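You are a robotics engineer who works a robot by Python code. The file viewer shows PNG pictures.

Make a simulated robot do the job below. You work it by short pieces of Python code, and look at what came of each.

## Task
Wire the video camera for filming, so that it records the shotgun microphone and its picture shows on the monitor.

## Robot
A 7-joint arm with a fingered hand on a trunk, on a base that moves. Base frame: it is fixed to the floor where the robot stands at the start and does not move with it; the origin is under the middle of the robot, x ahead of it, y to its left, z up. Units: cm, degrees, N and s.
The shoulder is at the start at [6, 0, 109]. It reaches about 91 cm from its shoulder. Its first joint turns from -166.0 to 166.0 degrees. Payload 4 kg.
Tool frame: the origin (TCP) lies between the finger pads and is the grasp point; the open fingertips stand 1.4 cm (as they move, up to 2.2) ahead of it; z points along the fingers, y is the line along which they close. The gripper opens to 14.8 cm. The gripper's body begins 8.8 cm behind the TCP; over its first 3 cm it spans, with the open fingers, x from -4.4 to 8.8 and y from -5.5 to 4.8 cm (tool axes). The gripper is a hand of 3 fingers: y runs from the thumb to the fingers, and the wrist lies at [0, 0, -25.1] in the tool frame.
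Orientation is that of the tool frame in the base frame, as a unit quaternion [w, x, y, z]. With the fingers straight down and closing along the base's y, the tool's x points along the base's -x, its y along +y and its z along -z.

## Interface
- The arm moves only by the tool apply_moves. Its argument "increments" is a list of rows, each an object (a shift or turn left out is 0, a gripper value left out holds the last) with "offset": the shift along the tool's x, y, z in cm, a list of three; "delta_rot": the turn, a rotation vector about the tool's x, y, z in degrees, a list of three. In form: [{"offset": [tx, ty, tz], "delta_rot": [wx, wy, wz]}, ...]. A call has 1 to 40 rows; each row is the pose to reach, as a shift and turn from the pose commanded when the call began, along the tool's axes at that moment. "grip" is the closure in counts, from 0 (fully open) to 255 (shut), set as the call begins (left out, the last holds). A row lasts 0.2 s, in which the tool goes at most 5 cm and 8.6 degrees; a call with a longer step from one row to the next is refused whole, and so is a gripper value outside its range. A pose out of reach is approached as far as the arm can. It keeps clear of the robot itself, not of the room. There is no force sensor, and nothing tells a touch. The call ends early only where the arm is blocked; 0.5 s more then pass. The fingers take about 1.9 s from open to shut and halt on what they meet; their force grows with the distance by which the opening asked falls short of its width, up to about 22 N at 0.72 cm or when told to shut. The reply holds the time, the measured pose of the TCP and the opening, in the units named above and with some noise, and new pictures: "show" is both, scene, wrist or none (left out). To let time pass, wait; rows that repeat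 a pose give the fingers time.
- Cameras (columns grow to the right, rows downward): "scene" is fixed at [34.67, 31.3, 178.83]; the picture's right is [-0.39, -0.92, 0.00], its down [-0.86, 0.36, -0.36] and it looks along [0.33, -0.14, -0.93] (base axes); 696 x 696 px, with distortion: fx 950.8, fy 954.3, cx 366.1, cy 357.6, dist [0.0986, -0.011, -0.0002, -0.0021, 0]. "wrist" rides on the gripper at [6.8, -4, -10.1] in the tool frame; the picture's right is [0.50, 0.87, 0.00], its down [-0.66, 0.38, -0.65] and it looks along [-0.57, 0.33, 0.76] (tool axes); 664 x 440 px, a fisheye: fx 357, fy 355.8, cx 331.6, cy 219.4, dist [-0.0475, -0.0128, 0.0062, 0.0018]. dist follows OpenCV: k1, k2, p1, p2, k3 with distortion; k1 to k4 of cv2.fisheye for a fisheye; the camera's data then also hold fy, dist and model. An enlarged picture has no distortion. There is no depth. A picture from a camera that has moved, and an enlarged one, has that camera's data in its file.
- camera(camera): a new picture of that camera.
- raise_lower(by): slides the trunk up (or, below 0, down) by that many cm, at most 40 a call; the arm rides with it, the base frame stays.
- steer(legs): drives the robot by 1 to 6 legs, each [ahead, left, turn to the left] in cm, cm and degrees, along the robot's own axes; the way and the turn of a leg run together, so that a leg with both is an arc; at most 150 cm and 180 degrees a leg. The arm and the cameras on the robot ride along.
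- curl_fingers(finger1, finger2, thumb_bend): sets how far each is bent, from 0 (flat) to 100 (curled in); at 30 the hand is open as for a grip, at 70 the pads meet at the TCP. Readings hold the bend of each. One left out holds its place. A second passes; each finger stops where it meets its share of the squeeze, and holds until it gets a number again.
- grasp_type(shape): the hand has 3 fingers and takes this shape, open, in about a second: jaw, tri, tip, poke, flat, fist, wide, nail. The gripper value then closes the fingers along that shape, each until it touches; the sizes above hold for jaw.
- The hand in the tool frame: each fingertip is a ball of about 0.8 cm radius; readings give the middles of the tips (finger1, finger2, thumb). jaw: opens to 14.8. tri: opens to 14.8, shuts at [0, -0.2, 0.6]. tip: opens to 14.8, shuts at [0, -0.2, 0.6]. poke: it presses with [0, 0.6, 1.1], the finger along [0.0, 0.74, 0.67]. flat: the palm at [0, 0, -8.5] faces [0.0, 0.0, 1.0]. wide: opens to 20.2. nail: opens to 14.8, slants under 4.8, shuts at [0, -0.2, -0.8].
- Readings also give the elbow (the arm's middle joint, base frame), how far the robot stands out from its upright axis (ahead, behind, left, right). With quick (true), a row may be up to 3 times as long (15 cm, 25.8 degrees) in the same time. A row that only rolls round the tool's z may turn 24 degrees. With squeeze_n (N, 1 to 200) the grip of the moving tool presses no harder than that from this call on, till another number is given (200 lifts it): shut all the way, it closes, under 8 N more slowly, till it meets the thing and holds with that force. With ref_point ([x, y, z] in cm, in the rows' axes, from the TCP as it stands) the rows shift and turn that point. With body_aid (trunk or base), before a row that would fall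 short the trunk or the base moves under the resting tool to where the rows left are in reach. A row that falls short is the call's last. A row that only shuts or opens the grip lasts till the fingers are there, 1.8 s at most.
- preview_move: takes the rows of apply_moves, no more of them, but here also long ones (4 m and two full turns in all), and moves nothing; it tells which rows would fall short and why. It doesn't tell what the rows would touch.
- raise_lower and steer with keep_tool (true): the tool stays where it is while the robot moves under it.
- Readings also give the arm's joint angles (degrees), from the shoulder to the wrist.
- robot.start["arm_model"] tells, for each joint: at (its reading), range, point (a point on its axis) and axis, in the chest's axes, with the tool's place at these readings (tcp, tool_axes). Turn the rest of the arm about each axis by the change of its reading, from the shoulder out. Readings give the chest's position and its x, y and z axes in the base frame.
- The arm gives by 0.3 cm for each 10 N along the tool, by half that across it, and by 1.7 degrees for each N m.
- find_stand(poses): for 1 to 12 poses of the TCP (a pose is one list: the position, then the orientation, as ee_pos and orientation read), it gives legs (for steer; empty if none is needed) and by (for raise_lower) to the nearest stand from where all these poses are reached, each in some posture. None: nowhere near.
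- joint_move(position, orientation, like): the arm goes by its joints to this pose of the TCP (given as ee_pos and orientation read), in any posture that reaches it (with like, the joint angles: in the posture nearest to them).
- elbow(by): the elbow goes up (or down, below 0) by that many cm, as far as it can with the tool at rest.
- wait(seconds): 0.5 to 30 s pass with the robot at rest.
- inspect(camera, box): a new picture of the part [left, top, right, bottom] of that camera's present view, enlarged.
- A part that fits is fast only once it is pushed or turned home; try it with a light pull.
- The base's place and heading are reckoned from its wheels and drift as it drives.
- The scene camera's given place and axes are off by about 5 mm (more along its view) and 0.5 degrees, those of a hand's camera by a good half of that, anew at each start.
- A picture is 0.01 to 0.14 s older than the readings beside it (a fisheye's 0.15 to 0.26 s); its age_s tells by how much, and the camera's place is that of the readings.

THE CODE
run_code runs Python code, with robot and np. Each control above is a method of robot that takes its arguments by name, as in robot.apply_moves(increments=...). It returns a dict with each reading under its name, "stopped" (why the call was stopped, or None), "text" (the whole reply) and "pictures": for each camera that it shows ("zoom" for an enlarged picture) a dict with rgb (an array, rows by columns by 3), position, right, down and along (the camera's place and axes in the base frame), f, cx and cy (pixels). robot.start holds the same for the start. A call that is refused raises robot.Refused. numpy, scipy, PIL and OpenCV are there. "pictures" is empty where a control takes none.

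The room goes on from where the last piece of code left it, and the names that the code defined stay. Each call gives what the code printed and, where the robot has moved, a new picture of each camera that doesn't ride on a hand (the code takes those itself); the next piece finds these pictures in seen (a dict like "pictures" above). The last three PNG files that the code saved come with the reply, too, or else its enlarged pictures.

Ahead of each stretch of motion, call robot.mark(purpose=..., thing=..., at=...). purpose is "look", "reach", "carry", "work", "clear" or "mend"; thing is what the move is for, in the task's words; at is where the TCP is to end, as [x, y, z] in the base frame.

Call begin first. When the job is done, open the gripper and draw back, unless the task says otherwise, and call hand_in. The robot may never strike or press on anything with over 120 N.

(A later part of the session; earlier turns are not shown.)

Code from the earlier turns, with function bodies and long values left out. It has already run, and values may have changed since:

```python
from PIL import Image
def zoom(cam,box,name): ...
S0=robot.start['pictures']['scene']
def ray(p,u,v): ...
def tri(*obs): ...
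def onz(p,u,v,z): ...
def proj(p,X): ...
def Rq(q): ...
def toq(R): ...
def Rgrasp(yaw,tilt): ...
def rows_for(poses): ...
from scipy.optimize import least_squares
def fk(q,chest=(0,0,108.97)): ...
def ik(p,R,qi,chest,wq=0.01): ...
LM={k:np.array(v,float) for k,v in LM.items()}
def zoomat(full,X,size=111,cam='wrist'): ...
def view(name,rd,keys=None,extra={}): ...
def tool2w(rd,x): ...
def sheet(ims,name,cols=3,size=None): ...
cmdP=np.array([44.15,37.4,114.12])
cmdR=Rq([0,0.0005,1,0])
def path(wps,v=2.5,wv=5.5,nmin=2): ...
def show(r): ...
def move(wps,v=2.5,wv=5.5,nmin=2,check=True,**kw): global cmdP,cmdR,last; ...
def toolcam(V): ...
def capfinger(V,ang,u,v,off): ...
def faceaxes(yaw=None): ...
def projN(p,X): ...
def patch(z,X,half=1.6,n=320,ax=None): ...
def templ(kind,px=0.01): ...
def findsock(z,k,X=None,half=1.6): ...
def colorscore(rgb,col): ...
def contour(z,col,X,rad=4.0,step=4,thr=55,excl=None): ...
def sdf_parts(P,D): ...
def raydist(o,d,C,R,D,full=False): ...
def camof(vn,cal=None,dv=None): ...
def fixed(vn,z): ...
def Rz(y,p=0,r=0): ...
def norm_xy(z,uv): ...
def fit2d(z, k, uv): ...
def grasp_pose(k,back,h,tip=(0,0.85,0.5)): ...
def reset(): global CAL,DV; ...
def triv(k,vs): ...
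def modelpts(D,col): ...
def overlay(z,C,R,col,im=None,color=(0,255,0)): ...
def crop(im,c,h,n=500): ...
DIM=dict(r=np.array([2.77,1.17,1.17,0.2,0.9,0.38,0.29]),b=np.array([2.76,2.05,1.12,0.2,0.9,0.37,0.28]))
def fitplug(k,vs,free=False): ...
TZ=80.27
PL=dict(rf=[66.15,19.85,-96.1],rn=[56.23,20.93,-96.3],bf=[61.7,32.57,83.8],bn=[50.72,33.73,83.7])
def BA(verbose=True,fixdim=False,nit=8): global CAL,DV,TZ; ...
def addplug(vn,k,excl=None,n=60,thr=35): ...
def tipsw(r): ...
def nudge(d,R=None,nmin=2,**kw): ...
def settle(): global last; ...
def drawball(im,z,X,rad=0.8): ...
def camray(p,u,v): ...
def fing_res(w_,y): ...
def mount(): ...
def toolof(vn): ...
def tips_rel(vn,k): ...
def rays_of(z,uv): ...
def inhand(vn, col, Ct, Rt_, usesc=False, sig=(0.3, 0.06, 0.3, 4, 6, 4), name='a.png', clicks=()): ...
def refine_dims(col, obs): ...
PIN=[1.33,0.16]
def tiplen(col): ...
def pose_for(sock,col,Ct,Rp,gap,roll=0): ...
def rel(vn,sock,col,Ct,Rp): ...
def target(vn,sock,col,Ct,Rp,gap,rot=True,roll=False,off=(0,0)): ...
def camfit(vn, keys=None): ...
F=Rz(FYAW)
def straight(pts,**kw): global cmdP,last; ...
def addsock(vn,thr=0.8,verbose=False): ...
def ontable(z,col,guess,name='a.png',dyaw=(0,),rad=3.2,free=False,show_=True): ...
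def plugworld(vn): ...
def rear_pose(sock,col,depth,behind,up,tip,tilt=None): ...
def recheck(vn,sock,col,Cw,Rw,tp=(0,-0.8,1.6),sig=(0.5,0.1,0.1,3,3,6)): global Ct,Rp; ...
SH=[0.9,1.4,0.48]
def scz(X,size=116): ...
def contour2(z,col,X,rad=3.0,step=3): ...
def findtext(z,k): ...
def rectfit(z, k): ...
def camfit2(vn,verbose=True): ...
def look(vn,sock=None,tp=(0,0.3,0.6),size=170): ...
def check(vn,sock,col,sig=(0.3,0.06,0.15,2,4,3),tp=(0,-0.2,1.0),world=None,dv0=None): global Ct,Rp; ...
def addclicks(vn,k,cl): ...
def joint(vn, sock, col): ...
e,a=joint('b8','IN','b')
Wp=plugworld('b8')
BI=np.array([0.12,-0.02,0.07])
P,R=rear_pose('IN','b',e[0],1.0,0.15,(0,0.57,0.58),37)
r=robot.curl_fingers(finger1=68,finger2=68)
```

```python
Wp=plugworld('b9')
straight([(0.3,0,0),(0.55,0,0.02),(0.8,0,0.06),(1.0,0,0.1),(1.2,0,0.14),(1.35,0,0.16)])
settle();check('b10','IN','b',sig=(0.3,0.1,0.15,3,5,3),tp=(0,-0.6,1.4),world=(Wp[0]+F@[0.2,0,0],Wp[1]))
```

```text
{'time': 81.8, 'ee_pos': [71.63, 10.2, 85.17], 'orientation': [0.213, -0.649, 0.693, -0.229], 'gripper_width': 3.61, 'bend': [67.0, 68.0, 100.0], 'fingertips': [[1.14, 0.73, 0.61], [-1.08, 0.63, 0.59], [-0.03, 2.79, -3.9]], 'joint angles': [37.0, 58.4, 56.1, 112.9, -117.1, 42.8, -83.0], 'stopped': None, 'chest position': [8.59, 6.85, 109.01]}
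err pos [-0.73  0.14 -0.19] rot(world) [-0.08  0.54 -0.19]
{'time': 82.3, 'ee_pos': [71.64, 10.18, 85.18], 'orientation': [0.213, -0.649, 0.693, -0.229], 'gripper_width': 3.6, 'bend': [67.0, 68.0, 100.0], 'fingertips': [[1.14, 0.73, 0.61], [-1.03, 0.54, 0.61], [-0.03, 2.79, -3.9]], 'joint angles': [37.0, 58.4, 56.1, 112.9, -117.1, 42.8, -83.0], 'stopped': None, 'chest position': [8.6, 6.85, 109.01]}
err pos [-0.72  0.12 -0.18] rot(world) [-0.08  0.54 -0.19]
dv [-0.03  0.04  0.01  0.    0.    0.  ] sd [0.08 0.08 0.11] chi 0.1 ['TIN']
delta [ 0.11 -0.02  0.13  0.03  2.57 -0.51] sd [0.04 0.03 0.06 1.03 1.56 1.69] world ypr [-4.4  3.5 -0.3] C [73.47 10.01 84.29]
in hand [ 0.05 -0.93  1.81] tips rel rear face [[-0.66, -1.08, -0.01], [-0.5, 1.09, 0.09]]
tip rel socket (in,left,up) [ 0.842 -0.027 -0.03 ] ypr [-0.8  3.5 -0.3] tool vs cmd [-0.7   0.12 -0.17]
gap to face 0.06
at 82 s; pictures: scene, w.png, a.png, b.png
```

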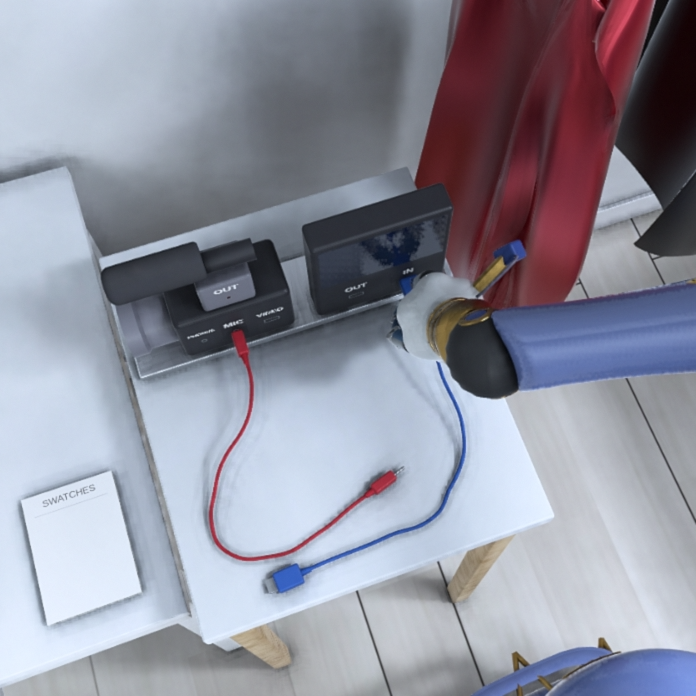

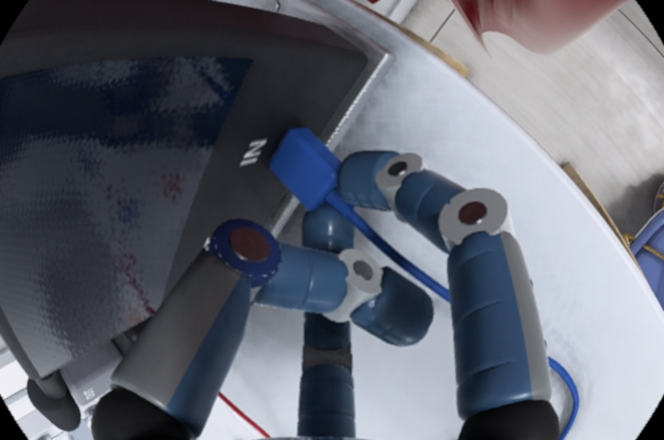

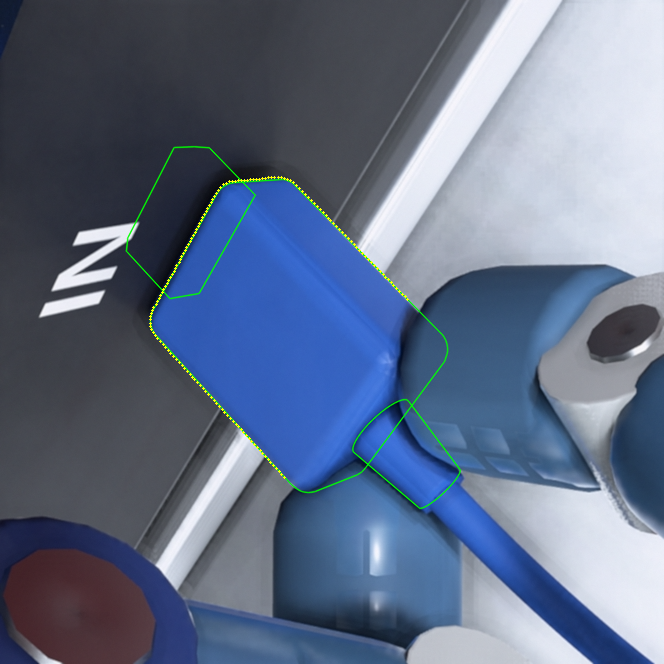

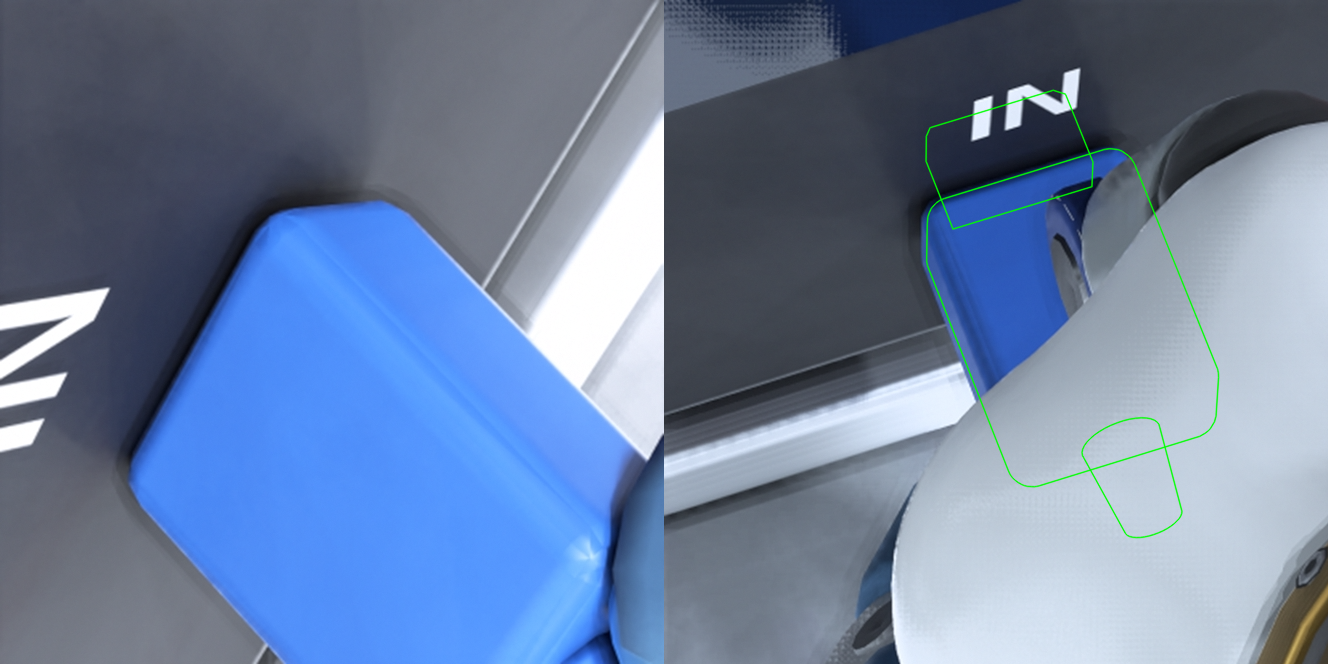

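```python
Wp=plugworld('b10')
P,R=rear_pose('MIC','r',1.10,1.15,0.1,(0,0.57,0.58),37);P=P+np.array([0.05,-0.04,0.12])
robot.mark(purpose='clear',thing='blue plug in monitor IN',at=[float(v) for v in cmdP+F@[-2.2,0,2.8]])
straight([(-0.4,0,-0.05),(-0.9,0,-0.1),(-1.4,0,0),(-1.8,0,0.8),(-2.1,0.1,1.9),(-2.3,0.6,3.0)])
def scenefit(sock,col,depth,name='a.png',size=70):
    zs=scz(LM[sock]-[1.8,0,0],size);D=DIM[col];pl=PIN[0] if col=='r' else SH[0]
    def pose(p):
        R=F@Rz(p[1],p[2],p[3]);return LM[sock]+F@np.array([0,p[4],0])-R[:,0]*(p[0]+D[0]/2),R
    x=np.array([pl-depth,0,0,0,0.]);uv=contour2(zs,col,pose(x)[0]);o,d=rays_of(zs,uv)
    for tol,fs in((0.3,0.06),(0.08,0.02)):
        e,Pp=raydist(o,d,*pose(x),D,True);ok=(abs(e)<tol)&(Pp[:,0]>-D[0]/2-0.8)
        def f(p):
            e=raydist(o,d[ok],*pose(p),D);e=e+0.008;return np.r_[np.sign(e)*fs*np.sqrt(np.log1p((e/fs)**2))/0.08,p[1:]/np.array([4,2,4,.03])]
        x=least_squares(f,x,x_scale=[.1,2,2,2,.05],max_nfev=15).x
    Image.fromarray(overlay(zs,*pose(x),col)).save(name);print(sock,'gap,yaw,pitch,roll,lat',x.round(2),ok.sum());return x
scenefit('IN','b',0.85,'a.png');scenefit('MIC','r',1.1,'b.png')
```

```text
{'time': 84.0, 'ee_pos': [70.1, 10.79, 88.21], 'orientation': [0.214, -0.648, 0.693, -0.232], 'gripper_width': 3.8, 'bend': [68.0, 68.0, 100.0], 'fingertips': [[1.0, 0.67, 0.61], [-1.03, 0.54, 0.61], [0.0, 2.72, -4.04]], 'joint angles': [39.2, 53.1, 59.6, 117.4, -113.7, 43.5, -82.5], 'stopped': None, 'chest position': [8.61, 6.7, 108.95]}
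err pos [-0.01 -0.02 -0.15] rot(world) [-0.22  0.21 -0.32]
IN gap,yaw,pitch,roll,lat [ 0.02  0.98 -0.13  0.47  0.01] 140
MIC gap,yaw,pitch,roll,lat [ 0.21  0.24 -0.33  6.85 -0.  ] 240
at 84 s; pictures: scene, a.png, b.png
```

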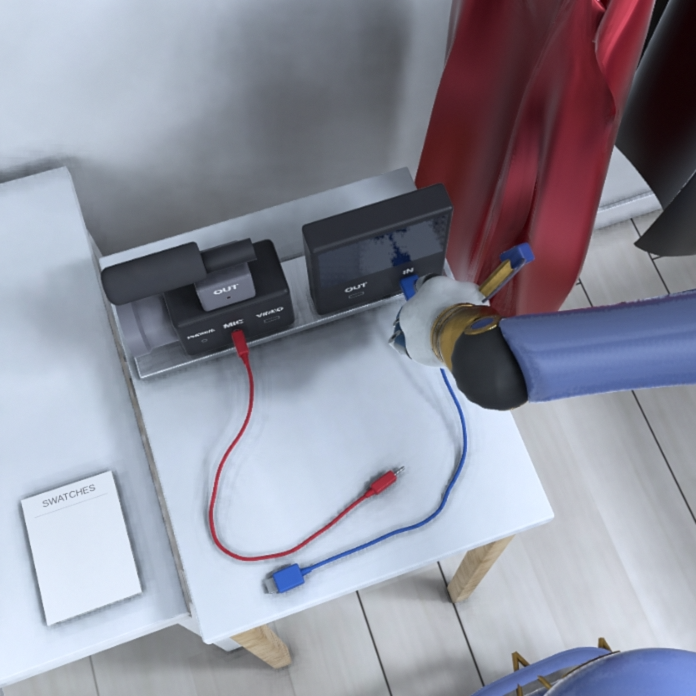

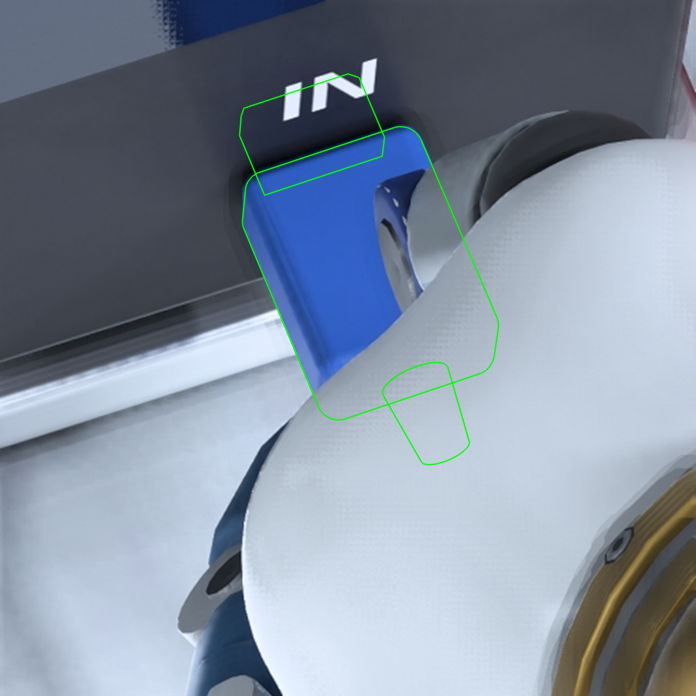

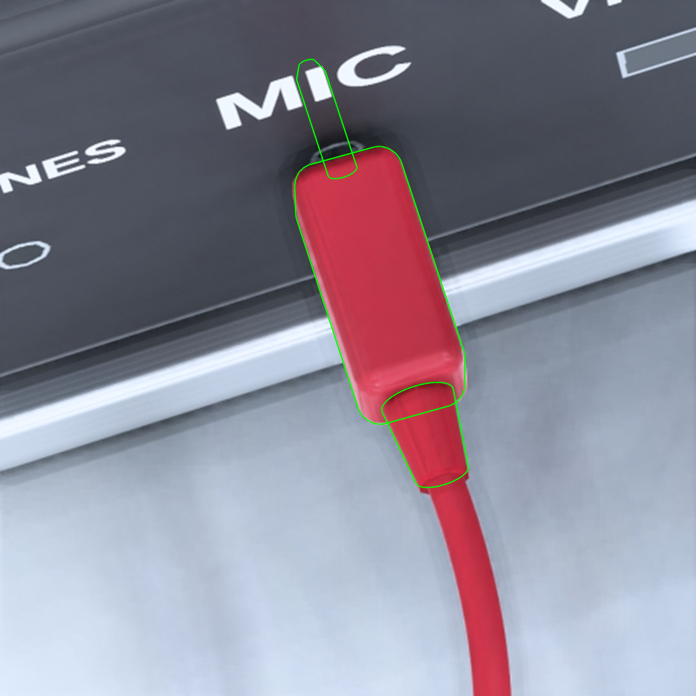

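```python
robot.mark(purpose='mend',thing='red plug, press home in camera MIC',at=[float(v) for v in P])
r=move([(P+[-0.5,-5,3.4],R),(P+[-0.1,-0.15,1.8],R),(P,R)],v=3.0)
r=robot.curl_fingers(finger1=69.5,finger2=69.5);last=r;show(r)
Wp=(LM['MIC']-F[:,0]*(0.22+1.39),F@Rz(0,0,4))
check('m1','MIC','r',sig=(0.2,0.1,0.1,3,3,6),tp=(0,-0.8,1.6),world=Wp)
```

```text
{'time': 86.3, 'ee_pos': [72.09, 29.66, 85.71], 'orientation': [0.214, -0.648, 0.693, -0.232], 'gripper_width': 3.69, 'bend': [68.0, 68.0, 100.0], 'fingertips': [[0.94, 0.54, 0.64], [-1.03, 0.54, 0.61], [-0.07, 2.74, -3.98]], 'joint angles': [8.9, 63.6, 56.8, 98.2, -108.2, 56.7, -77.7], 'stopped': None, 'chest position': [8.79, 6.84, 108.96]}
err pos [-0.07 -0.01 -0.08] rot(world) [-0.22  0.21 -0.32]
{'time': 87.4, 'ee_pos': [72.0, 29.6, 85.71], 'orientation': [0.215, -0.648, 0.693, -0.231], 'gripper_width': 3.64, 'bend': [70.0, 68.0, 100.0], 'fingertips': [[0.67, 0.49, 0.58], [-1.08, 0.45, 0.59], [0.0, 2.84, -3.89]], 'joint angles': [9.0, 63.6, 56.8, 98.3, -108.1, 56.7, -77.7], 'stopped': None, 'chest position': [8.79, 6.84, 108.96]}
err pos [-0.16 -0.07 -0.08] rot(world) [-0.07  0.21 -0.27]
dv [-0.05  0.06 -0.01 -0.06  0.   -0.02] sd [0.02 0.02 0.02] chi 1.0 ['OUT', 'PH', 'VID']
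delta [-0.    0.    0.03 -0.11  0.1  -2.52] sd [0.03 0.03 0.06 0.77 1.4  2.1 ] world ypr [-3.7  0.1  1.5] C [74.54 29.56 84.79]
in hand [-0.09 -1.47  2.25] tips rel rear face [[-1.18, -0.75, 0.17], [-1.14, 1.0, 0.18]]
tip rel socket (in,left,up) [ 1.108 -0.006  0.026] ypr [-0.1  0.1  1.5] tool vs cmd [-0.14 -0.03 -0.07]
gap to face 0.22
at 87 s; pictures: scene, w.png, a.png, b.png
```

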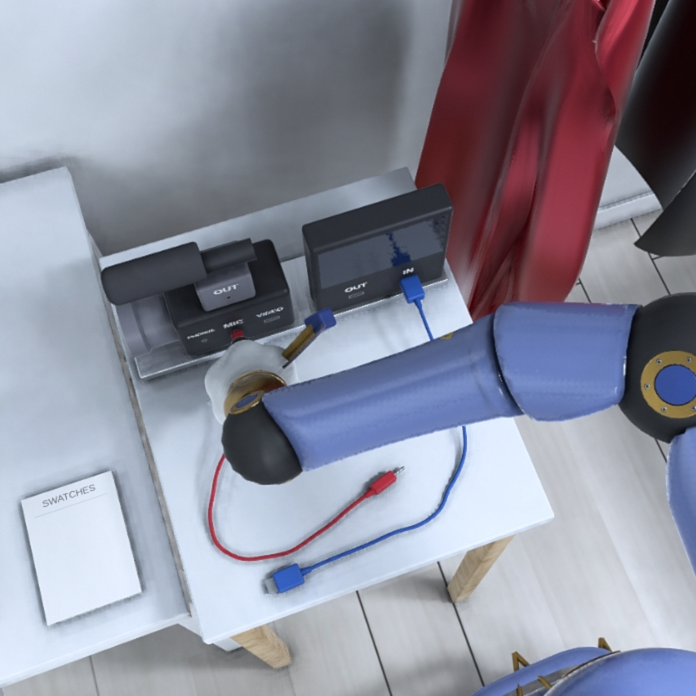

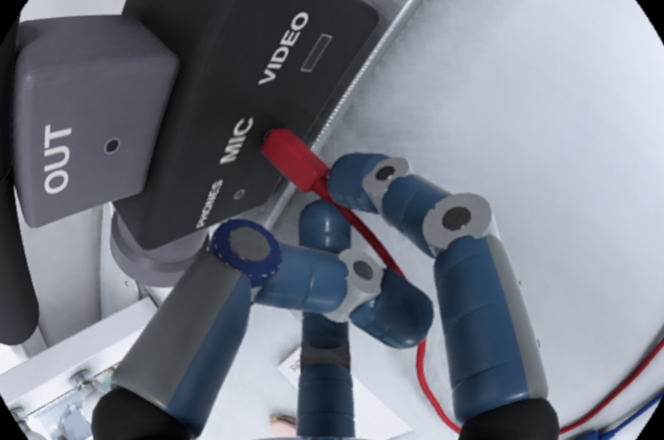

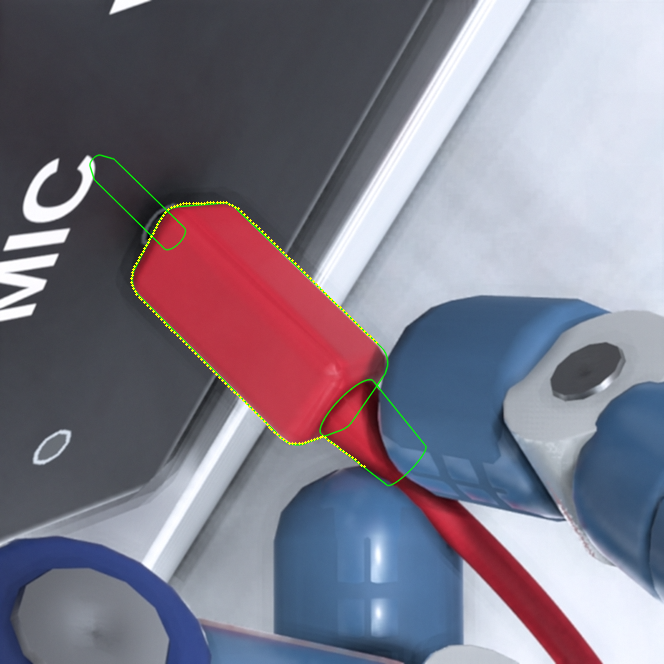

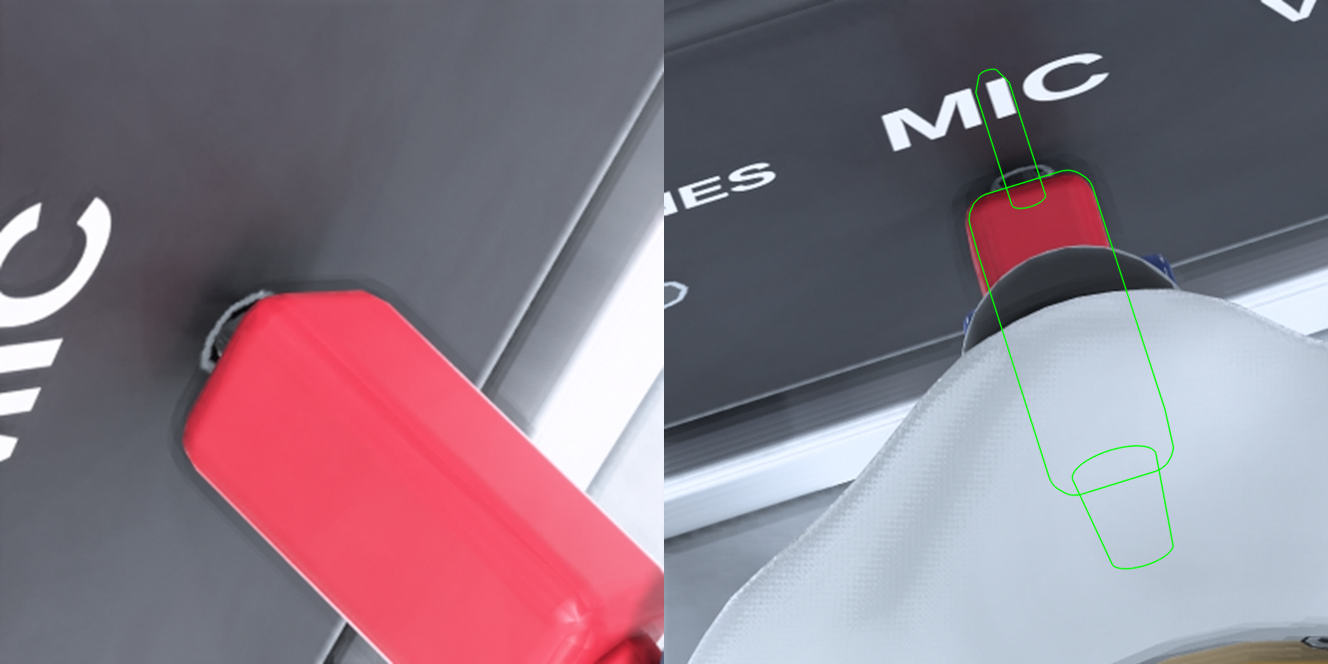

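```python
Wp=plugworld('m1')
straight([(0.25,-0.1,-0.1),(0.5,-0.12,-0.12),(0.75,-0.14,-0.12),(1.0,-0.17,-0.12),(1.2,-0.2,-0.12),(1.4,-0.22,-0.12)])
settle();check('m2','MIC','r',sig=(0.3,0.1,0.1,3,3,6),tp=(0,-0.6,1.4),world=(Wp[0]+F@[0.1,0,0],Wp[1]))
```

```text
{'time': 89.2, 'ee_pos': [73.05, 29.73, 85.69], 'orientation': [0.216, -0.651, 0.691, -0.229], 'gripper_width': 4.07, 'bend': [68.0, 67.0, 100.0], 'fingertips': [[1.36, 0.09, 0.62], [-0.89, 0.7, 0.69], [0.03, 2.84, -4.07]], 'joint angles': [9.4, 65.0, 57.4, 96.0, -108.0, 56.3, -80.1], 'stopped': None, 'chest position': [8.73, 6.87, 109.09]}
err pos [-0.49  0.37  0.02] rot(world) [0.04 0.31 0.19]
{'time': 89.8, 'ee_pos': [73.07, 29.61, 85.63], 'orientation': [0.215, -0.652, 0.69, -0.229], 'gripper_width': 3.75, 'bend': [68.0, 68.0, 100.0], 'fingertips': [[0.72, 1.02, 0.69], [-1.06, 0.52, 0.61], [-0.03, 2.62, -4.05]], 'joint angles': [9.4, 65.0, 57.3, 96.1, -108.2, 56.1, -80.2], 'stopped': None, 'chest position': [8.76, 6.86, 109.09]}
err pos [-0.47  0.25 -0.04] rot(world) [-0.09  0.39  0.32]
dv [-0.04  0.01 -0.01  0.02 -0.01 -0.07] sd [0.02 0.02 0.02] chi 0.8 ['OUT', 'PH', 'VID']
delta [ 0.11 -0.02  0.02 -0.28 -0.21 -0.68] sd [0.04 0.04 0.07 1.12 1.84 2.39] world ypr [-4.  -0.1  0.8] C [74.76 29.52 84.81]
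in hand [-0.1  -0.91  1.7 ] tips rel rear face [[-0.75, -0.83, -0.34], [-0.41, 0.96, 0.02]]
tip rel socket (in,left,up) [ 1.321 -0.038  0.057] ypr [-0.4 -0.1  0.8] tool vs cmd [-0.53  0.17 -0.03]
gap to face 0.01
at 90 s; pictures: scene, w.png, a.png, b.png
```

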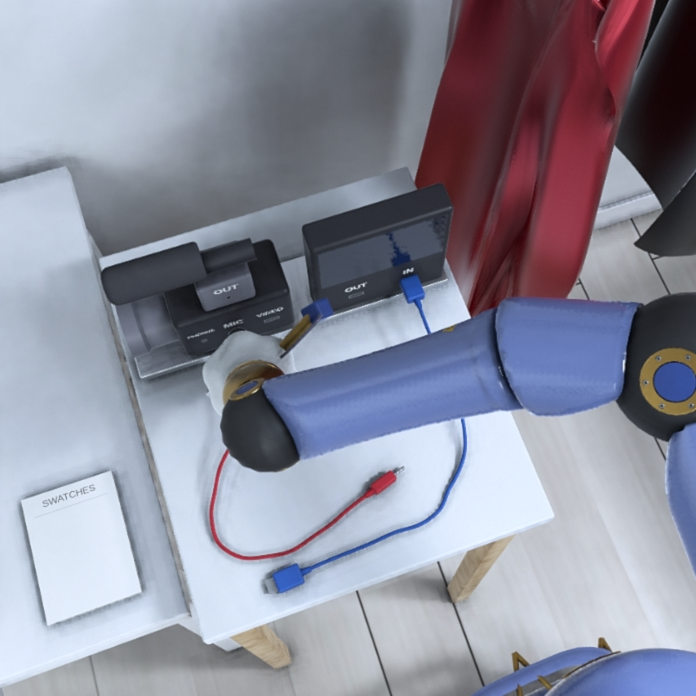

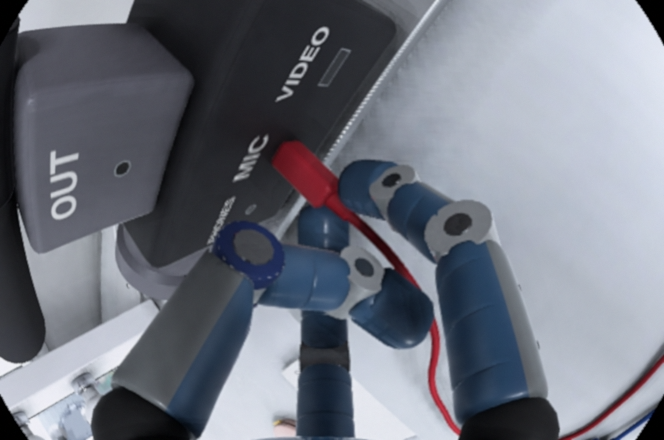

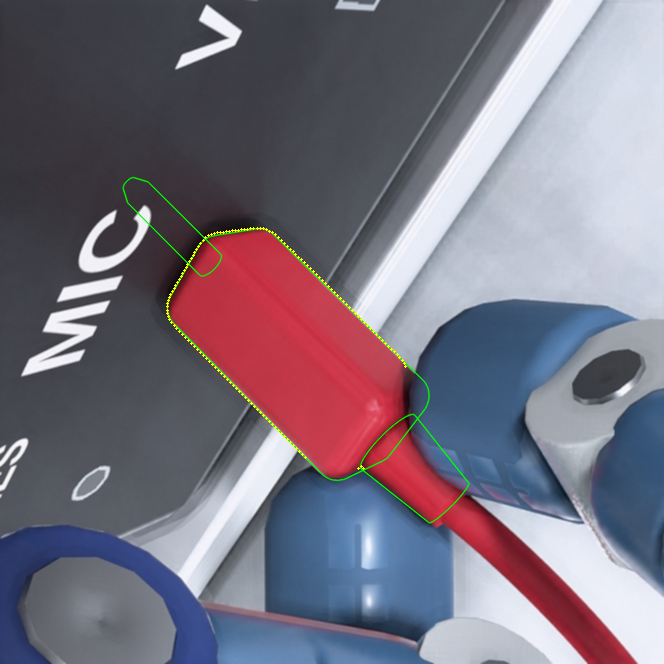

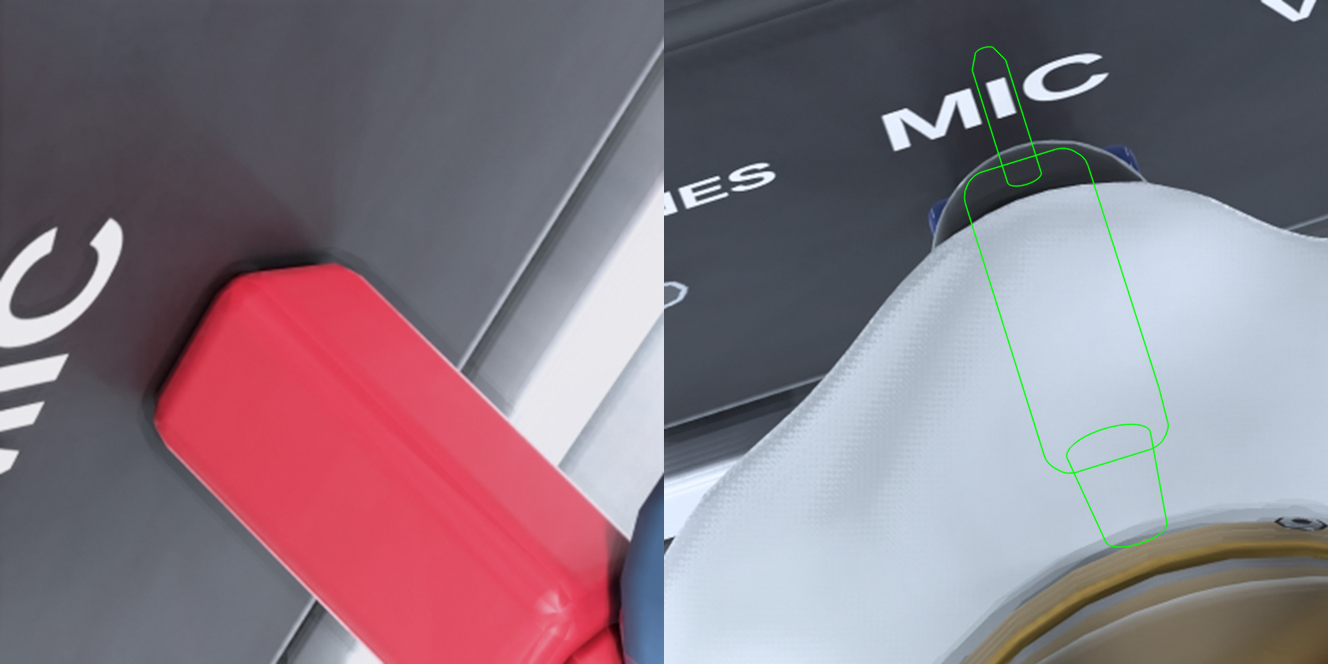

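```python
robot.mark(purpose='clear',thing='red plug in camera MIC',at=[float(v) for v in cmdP+F@[-1.3,0.1,0]])
straight([(-0.4,0.05,0),(-0.85,0.1,0),(-1.3,0.1,0)])
r=robot.curl_fingers(finger1=63.5,finger2=63.5);last=r;show(r)
check('m3','MIC','r',sig=(0.3,0.1,0.1,3,3,6),tp=(0,-0.8,1.6),world=plugworld('m2'))
g=onz(fixed('sc',S0),383,483,TZ+0.6);z=scz(g,90);x=ontable(z,'r',[g[0],g[1],-80],'c.png',dyaw=(0,-15,15));PL['rn']=x[:3];LM['rn']=np.array([x[0],x[1],TZ+.6])
```

```text
{'time': 90.8, 'ee_pos': [72.2, 29.62, 85.71], 'orientation': [0.217, -0.649, 0.692, -0.233], 'gripper_width': 4.15, 'bend': [70.0, 67.0, 100.0], 'fingertips': [[1.2, -0.28, 0.33], [-0.73, 1.26, 0.83], [0.0, 2.69, -4.17]], 'joint angles': [9.4, 64.1, 57.1, 98.4, -109.2, 56.7, -77.6], 'stopped': None, 'chest position': [8.87, 6.9, 109.04]}
err pos [-0.05  0.08  0.04] rot(world) [-0.13 -0.1  -0.11]
{'time': 92.1, 'ee_pos': [72.16, 29.61, 85.68], 'orientation': [0.217, -0.649, 0.691, -0.233], 'gripper_width': 3.79, 'bend': [63.0, 63.0, 100.0], 'fingertips': [[1.81, 1.03, 0.62], [-1.75, 0.96, 0.59], [0.03, 2.76, -4.06]], 'joint angles': [9.4, 64.1, 57.1, 98.3, -109.1, 56.8, -77.6], 'stopped': None, 'chest position': [8.85, 6.9, 109.03]}
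err pos [-0.09  0.07  0.01] rot(world) [-0.15 -0.12 -0.04]
dv [-0.03  0.04 -0.08  0.03 -0.02 -0.04] sd [0.02 0.02 0.02] chi 0.9 ['OUT', 'PH', 'VID']
delta [-0.02 -0.03  0.02  0.92  0.68 -0.71] sd [0.03 0.03 0.05 0.8  1.3  1.99] world ypr [-3.1  0.6  0.1] C [74.74 29.5  84.83]
in hand [-0.14 -1.55  2.16] tips rel rear face [[-1.6, -1.95, -0.32], [-1.55, 1.61, -0.27]]
tip rel socket (in,left,up) [ 1.302 -0.023  0.04 ] ypr [0.5 0.6 0.1] tool vs cmd [-0.05 -0.02 -0.05]
gap to face 0.03
x,y,yaw,dz,pitch,roll [ 55.72  20.94 -75.56  -0.    -0.     0.04] n 128 / 162
at 92 s; pictures: scene, a.png, b.png, c.png
```

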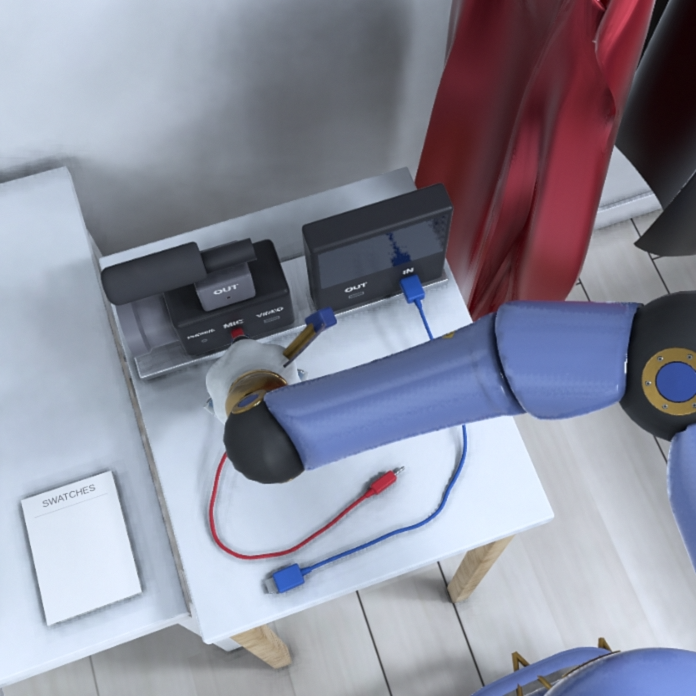

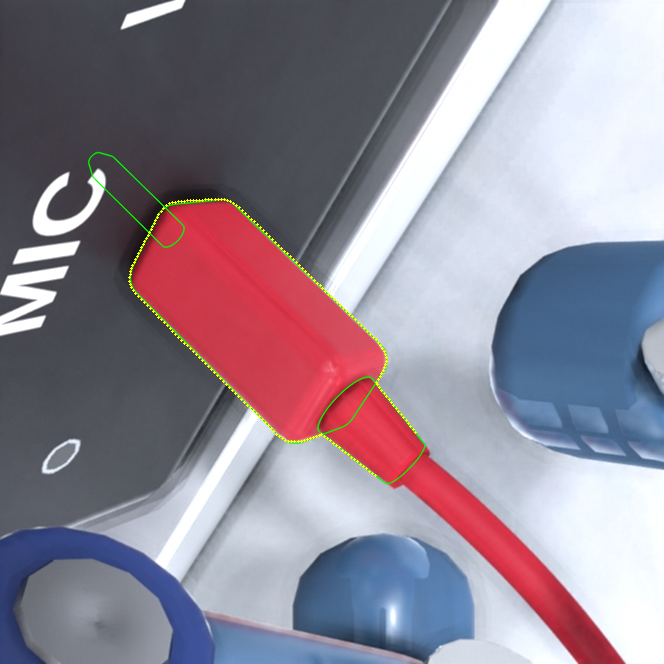

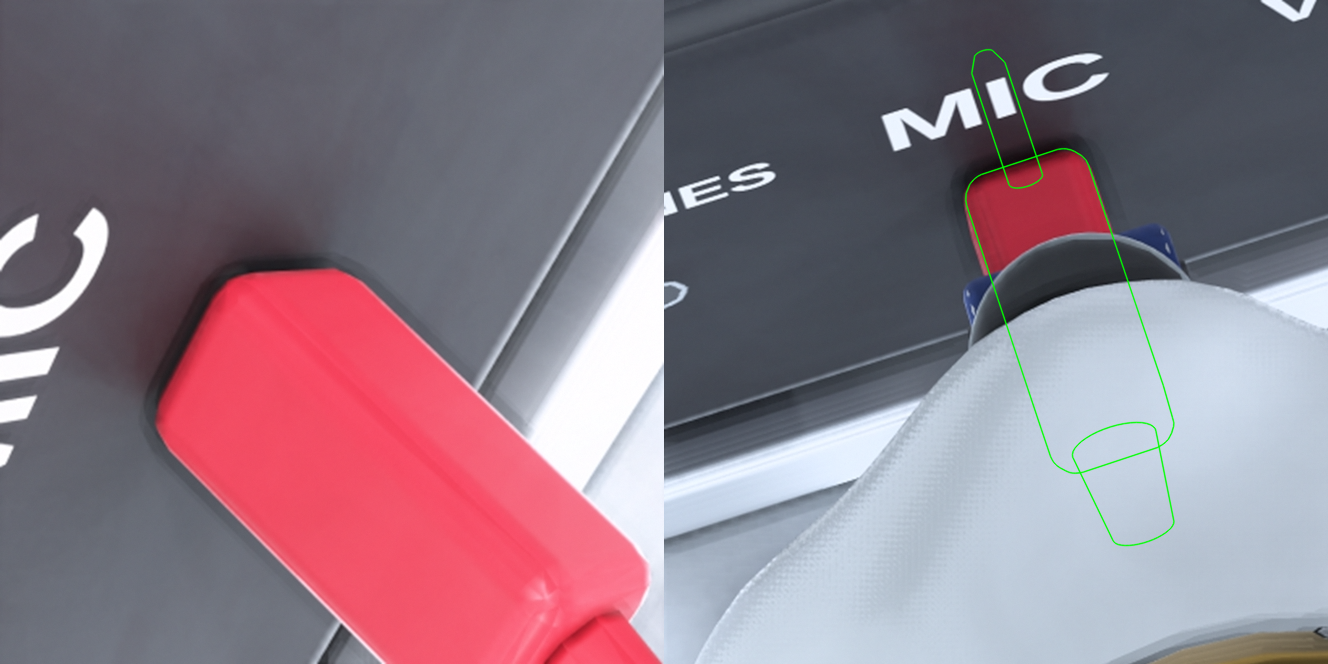

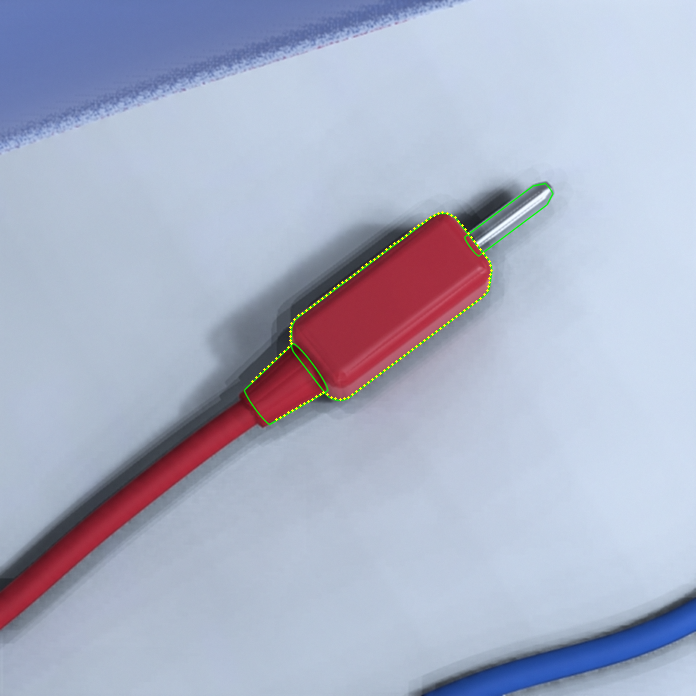

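```python
TILT=39
P,R=grasp_pose('rn',0.7,0.80+1.3,tip=(0,1.0,0.6));P=P+np.array([0.05,0,0.08])
robot.mark(purpose='reach',thing='free red audio cable plug',at=[float(v) for v in P-[0,0,1.2]])
wps=[(cmdP+F@np.array([-0.8,0,3.2]),Rgrasp(-6,37)),(np.array([63,25.5,90]),Rgrasp(-42,38)),(P+[0.5,0.3,2.6],Rgrasp(-72,39)),(P,R)]
r=move(wps)
settle()
V=look('r1',tp=(0,1,1.5))
x=ontable(fixed('r1',V['z']['t']),'r',PL['rn'],'a.png',free=True);PL['r1']=x[:3];print(tips_rel('r1','r1').round(2),toolof('r1')[0]-cmdP)
```

```text
{'time': 96.2, 'ee_pos': [55.67, 21.25, 83.12], 'orientation': [0.042, -0.119, 0.935, -0.331], 'gripper_width': 3.61, 'bend': [63.0, 63.0, 100.0], 'fingertips': [[1.81, 1.03, 0.62], [-1.75, 0.96, 0.59], [0.0, 2.78, -3.82]], 'joint angles': [-0.9, 65.4, 53.9, 100.6, -78.9, 90.4, -15.0], 'stopped': None, 'chest position': [8.79, 6.88, 108.91]}
err pos [-0.03  0.02 -0.14] rot(world) [0.01 0.02 0.06]
{'time': 96.8, 'ee_pos': [55.68, 21.26, 83.11], 'orientation': [0.042, -0.119, 0.935, -0.331], 'gripper_width': 3.61, 'bend': [63.0, 63.0, 100.0], 'fingertips': [[1.81, 1.03, 0.62], [-1.75, 0.96, 0.59], [0.0, 2.78, -3.82]], 'joint angles': [-0.9, 65.4, 53.9, 100.6, -78.9, 90.3, -15.1], 'stopped': None, 'chest position': [8.8, 6.89, 108.91]}
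err pos [-0.02  0.03 -0.15] rot(world) [0.01 0.02 0.06]
x,y,yaw,dz,pitch,roll [ 55.78  20.91 -75.74  -0.07  -0.29  -0.05] n 113 / 148
[[-0.79 -1.8   1.95]
 [-0.76  1.76  2.02]
 [-4.94 -0.01  4.3 ]] [-0.00021118  0.05441209 -0.19755295]
at 97 s; pictures: scene, w.png, a.png
```

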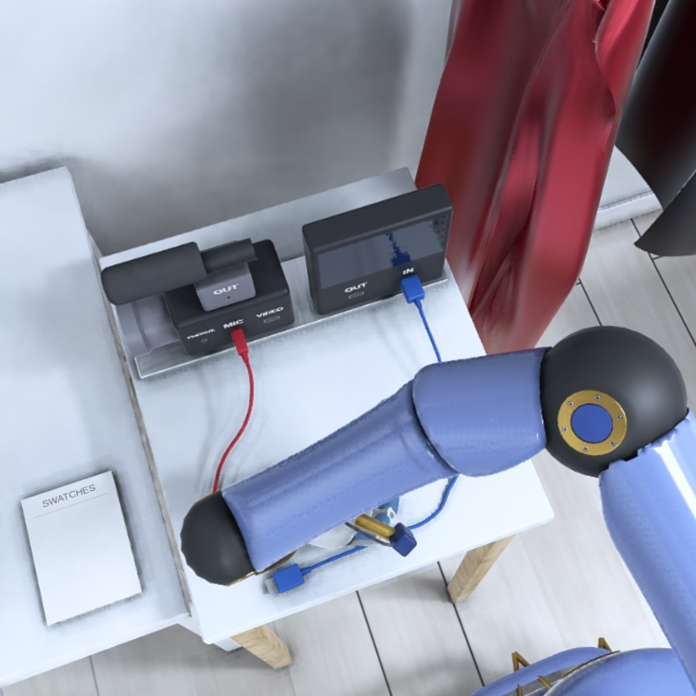

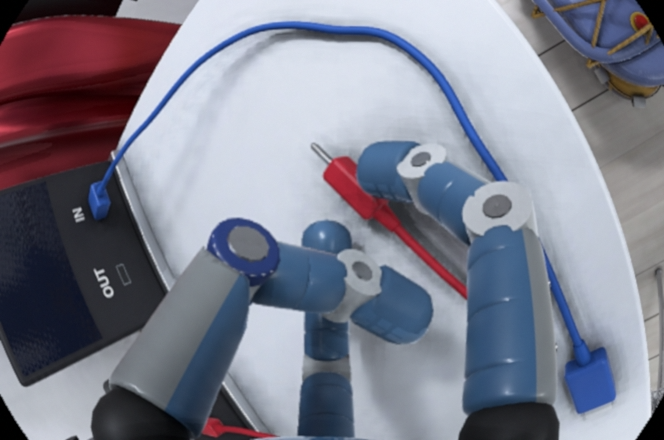

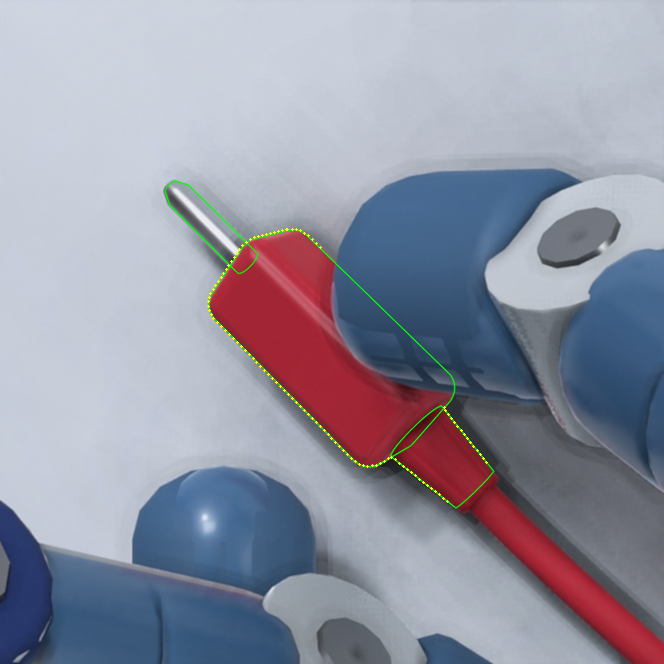

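```python
f=Rz(PL['r1'][2])[:,0]
r=move([(cmdP+0.05*f+[0,0,-1.25],cmdR)],v=0.6)
r=robot.curl_fingers(finger1=100,finger2=100);last=r;show(r)
r=robot.curl_fingers(finger1=100,finger2=100);last=r;show(r)
V=look('r2',tp=(0,0.3,1.0),size=170)
x=ontable(fixed('r2',V['z']['t']),'r',PL['r1']+np.r_[0.4*f[:2],0],'a.png',free=True);PL['r2']=x[:3];print(tips_rel('r2','r2').round(2))
P,Rt=toolof('r2');Ct=Rt.T@(np.array([x[0],x[1],TZ+0.6+x[3]])-P);Rp=Rt.T@Rz(x[2],x[4],x[5])
Ct,Rp=inhand('r2','r',Ct,Rp,False,sig=(0.3,0.12,0.2,5,5,8));print(Ct)
```

```text
{'time': 97.6, 'ee_pos': [55.6, 21.28, 81.95], 'orientation': [0.042, -0.119, 0.935, -0.331], 'gripper_width': 3.61, 'bend': [63.0, 63.0, 99.0], 'fingertips': [[1.81, 1.03, 0.62], [-1.75, 0.96, 0.59], [0.0, 2.78, -3.82]], 'joint angles': [-1.4, 66.5, 52.9, 100.3, -79.6, 89.5, -14.5], 'stopped': None, 'chest position': [8.79, 6.89, 108.92]}
err pos [-0.11  0.1  -0.06] rot(world) [0.01 0.02 0.06]
{'time': 98.8, 'ee_pos': [55.61, 21.3, 81.92], 'orientation': [0.042, -0.119, 0.935, -0.331], 'gripper_width': 3.58, 'bend': [69.0, 79.0, 100.0], 'fingertips': [[1.03, 0.61, 0.47], [0.58, -0.3, -0.85], [-0.02, 2.69, -4.19]], 'joint angles': [-1.4, 66.5, 52.8, 100.3, -79.7, 89.5, -14.5], 'stopped': None, 'chest position': [8.8, 6.89, 108.91]}
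err pos [-0.1   0.12 -0.09] rot(world) [0.01 0.02 0.06]
{'time': 100.1, 'ee_pos': [55.61, 21.3, 81.92], 'orientation': [0.042, -0.119, 0.935, -0.331], 'gripper_width': 3.42, 'bend': [79.0, 89.0, 100.0], 'fingertips': [[-0.57, -0.43, -0.75], [1.28, -1.07, -2.55], [0.0, 2.81, -4.41]], 'joint angles': [-1.4, 66.5, 52.8, 100.3, -79.7, 89.5, -14.5], 'stopped': None, 'chest position': [8.8, 6.89, 108.91]}
err pos [-0.1   0.12 -0.09] rot(world) [0.01 0.02 0.06]
x,y,yaw,dz,pitch,roll [ 57.6   20.31 -75.87   0.02  -0.09  -0.42] n 46 / 46
[[-1.63 -1.29  2.89]
 [-2.25 -3.15  4.69]
 [-6.45 -1.89  3.7 ]]
delta [-0.   -0.    0.01 -0.22 -0.14  0.26] sd [0.06 0.09 0.1  2.29 2.6  3.72] world ypr [-76.1  -0.2  -0.2] C [57.6  20.31 80.61]
[-1.85371139 -0.27755087  2.03611355]
at 100 s; pictures: scene, w.png, a.png
```

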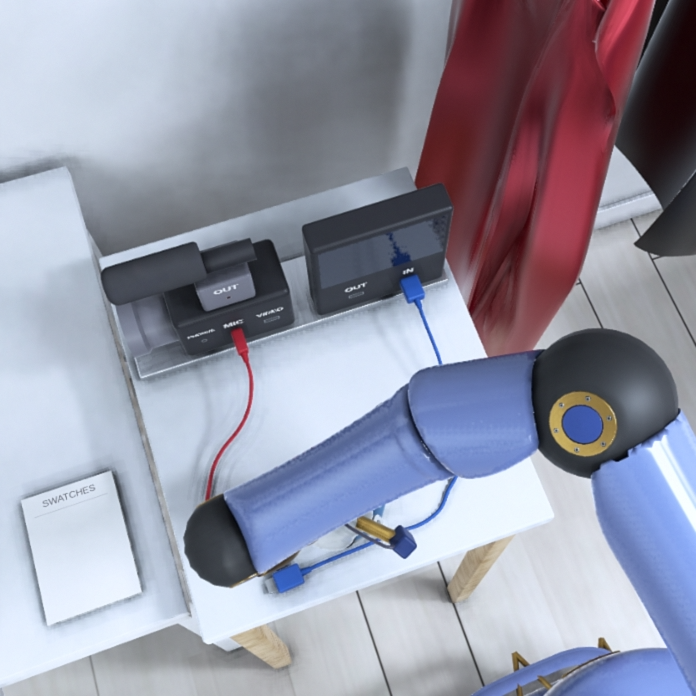

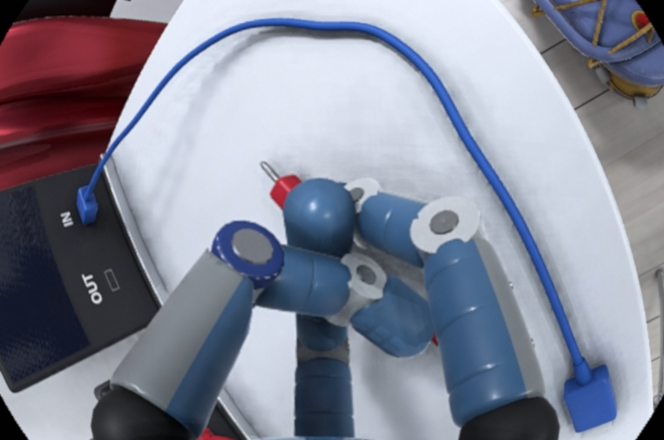

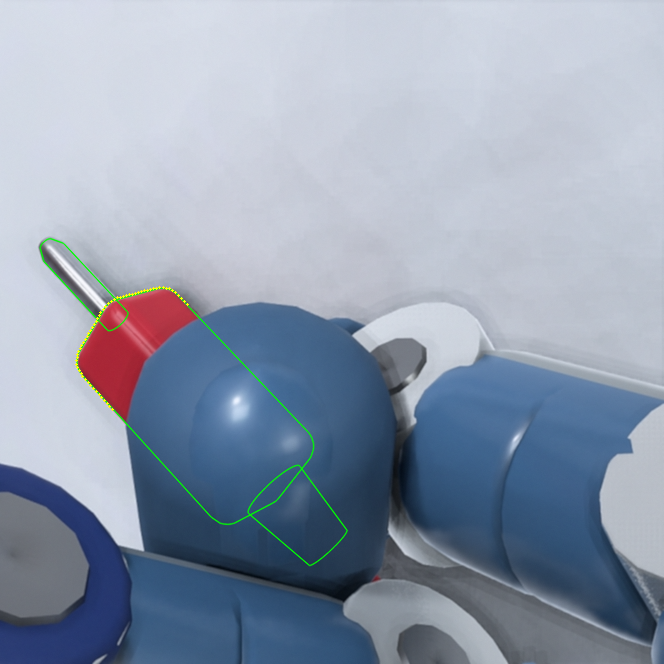

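```python
P,R=grasp_pose('r2',0.7,0.80+1.3,tip=(0,1.0,0.6));P=P+np.array([0.05,-0.03,0.12])
robot.mark(purpose='mend',thing='free red audio cable plug, grip anew',at=[float(v) for v in P-[0,0,1.4]])
r=move([(cmdP+(P-cmdP)*[0.3,0.3,0.8],R),(P,R)],v=0.9)
r=robot.curl_fingers(finger1=63.5,finger2=63.5);last=r;show(r)
V=look('r3',tp=(0,1,1.5))
x=ontable(fixed('r3',V['z']['t']),'r',PL['r2'],'a.png',free=True);PL['r3']=x[:3];print(tips_rel('r3','r3').round(2),toolof('r3')[0]-cmdP)
```

```text
{'time': 101.4, 'ee_pos': [57.39, 20.7, 83.21], 'orientation': [0.041, -0.115, 0.935, -0.332], 'gripper_width': 3.69, 'bend': [80.0, 90.0, 100.0], 'fingertips': [[-0.72, -0.45, -0.75], [1.29, -0.83, -2.7], [-0.01, 3.0, -4.55]], 'joint angles': [-0.5, 65.4, 52.7, 97.6, -79.0, 89.8, -18.0], 'stopped': None, 'chest position': [8.79, 6.89, 108.91]}
err pos [-0.19  0.13 -0.09] rot(world) [-0.09 -0.04 -0.1 ]
{'time': 102.7, 'ee_pos': [57.38, 20.7, 83.21], 'orientation': [0.041, -0.115, 0.935, -0.332], 'gripper_width': 3.82, 'bend': [63.0, 68.0, 100.0], 'fingertips': [[1.85, 1.11, 0.64], [-1.31, 0.74, 0.08], [-0.01, 2.75, -4.07]], 'joint angles': [-0.5, 65.4, 52.7, 97.7, -79.0, 89.8, -18.0], 'stopped': None, 'chest position': [8.8, 6.89, 108.91]}
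err pos [-0.2   0.13 -0.09] rot(world) [-0.09 -0.04 -0.1 ]
x,y,yaw,dz,pitch,roll [ 57.71  20.3  -75.85  -0.05   0.3   -1.13] n 114 / 149
[[-0.92 -2.05  1.94]
 [-0.98  1.11  2.61]
 [-5.15 -0.18  4.57]] [-0.17946857  0.12614411 -0.17981491]
at 103 s; pictures: scene, w.png, a.png
```

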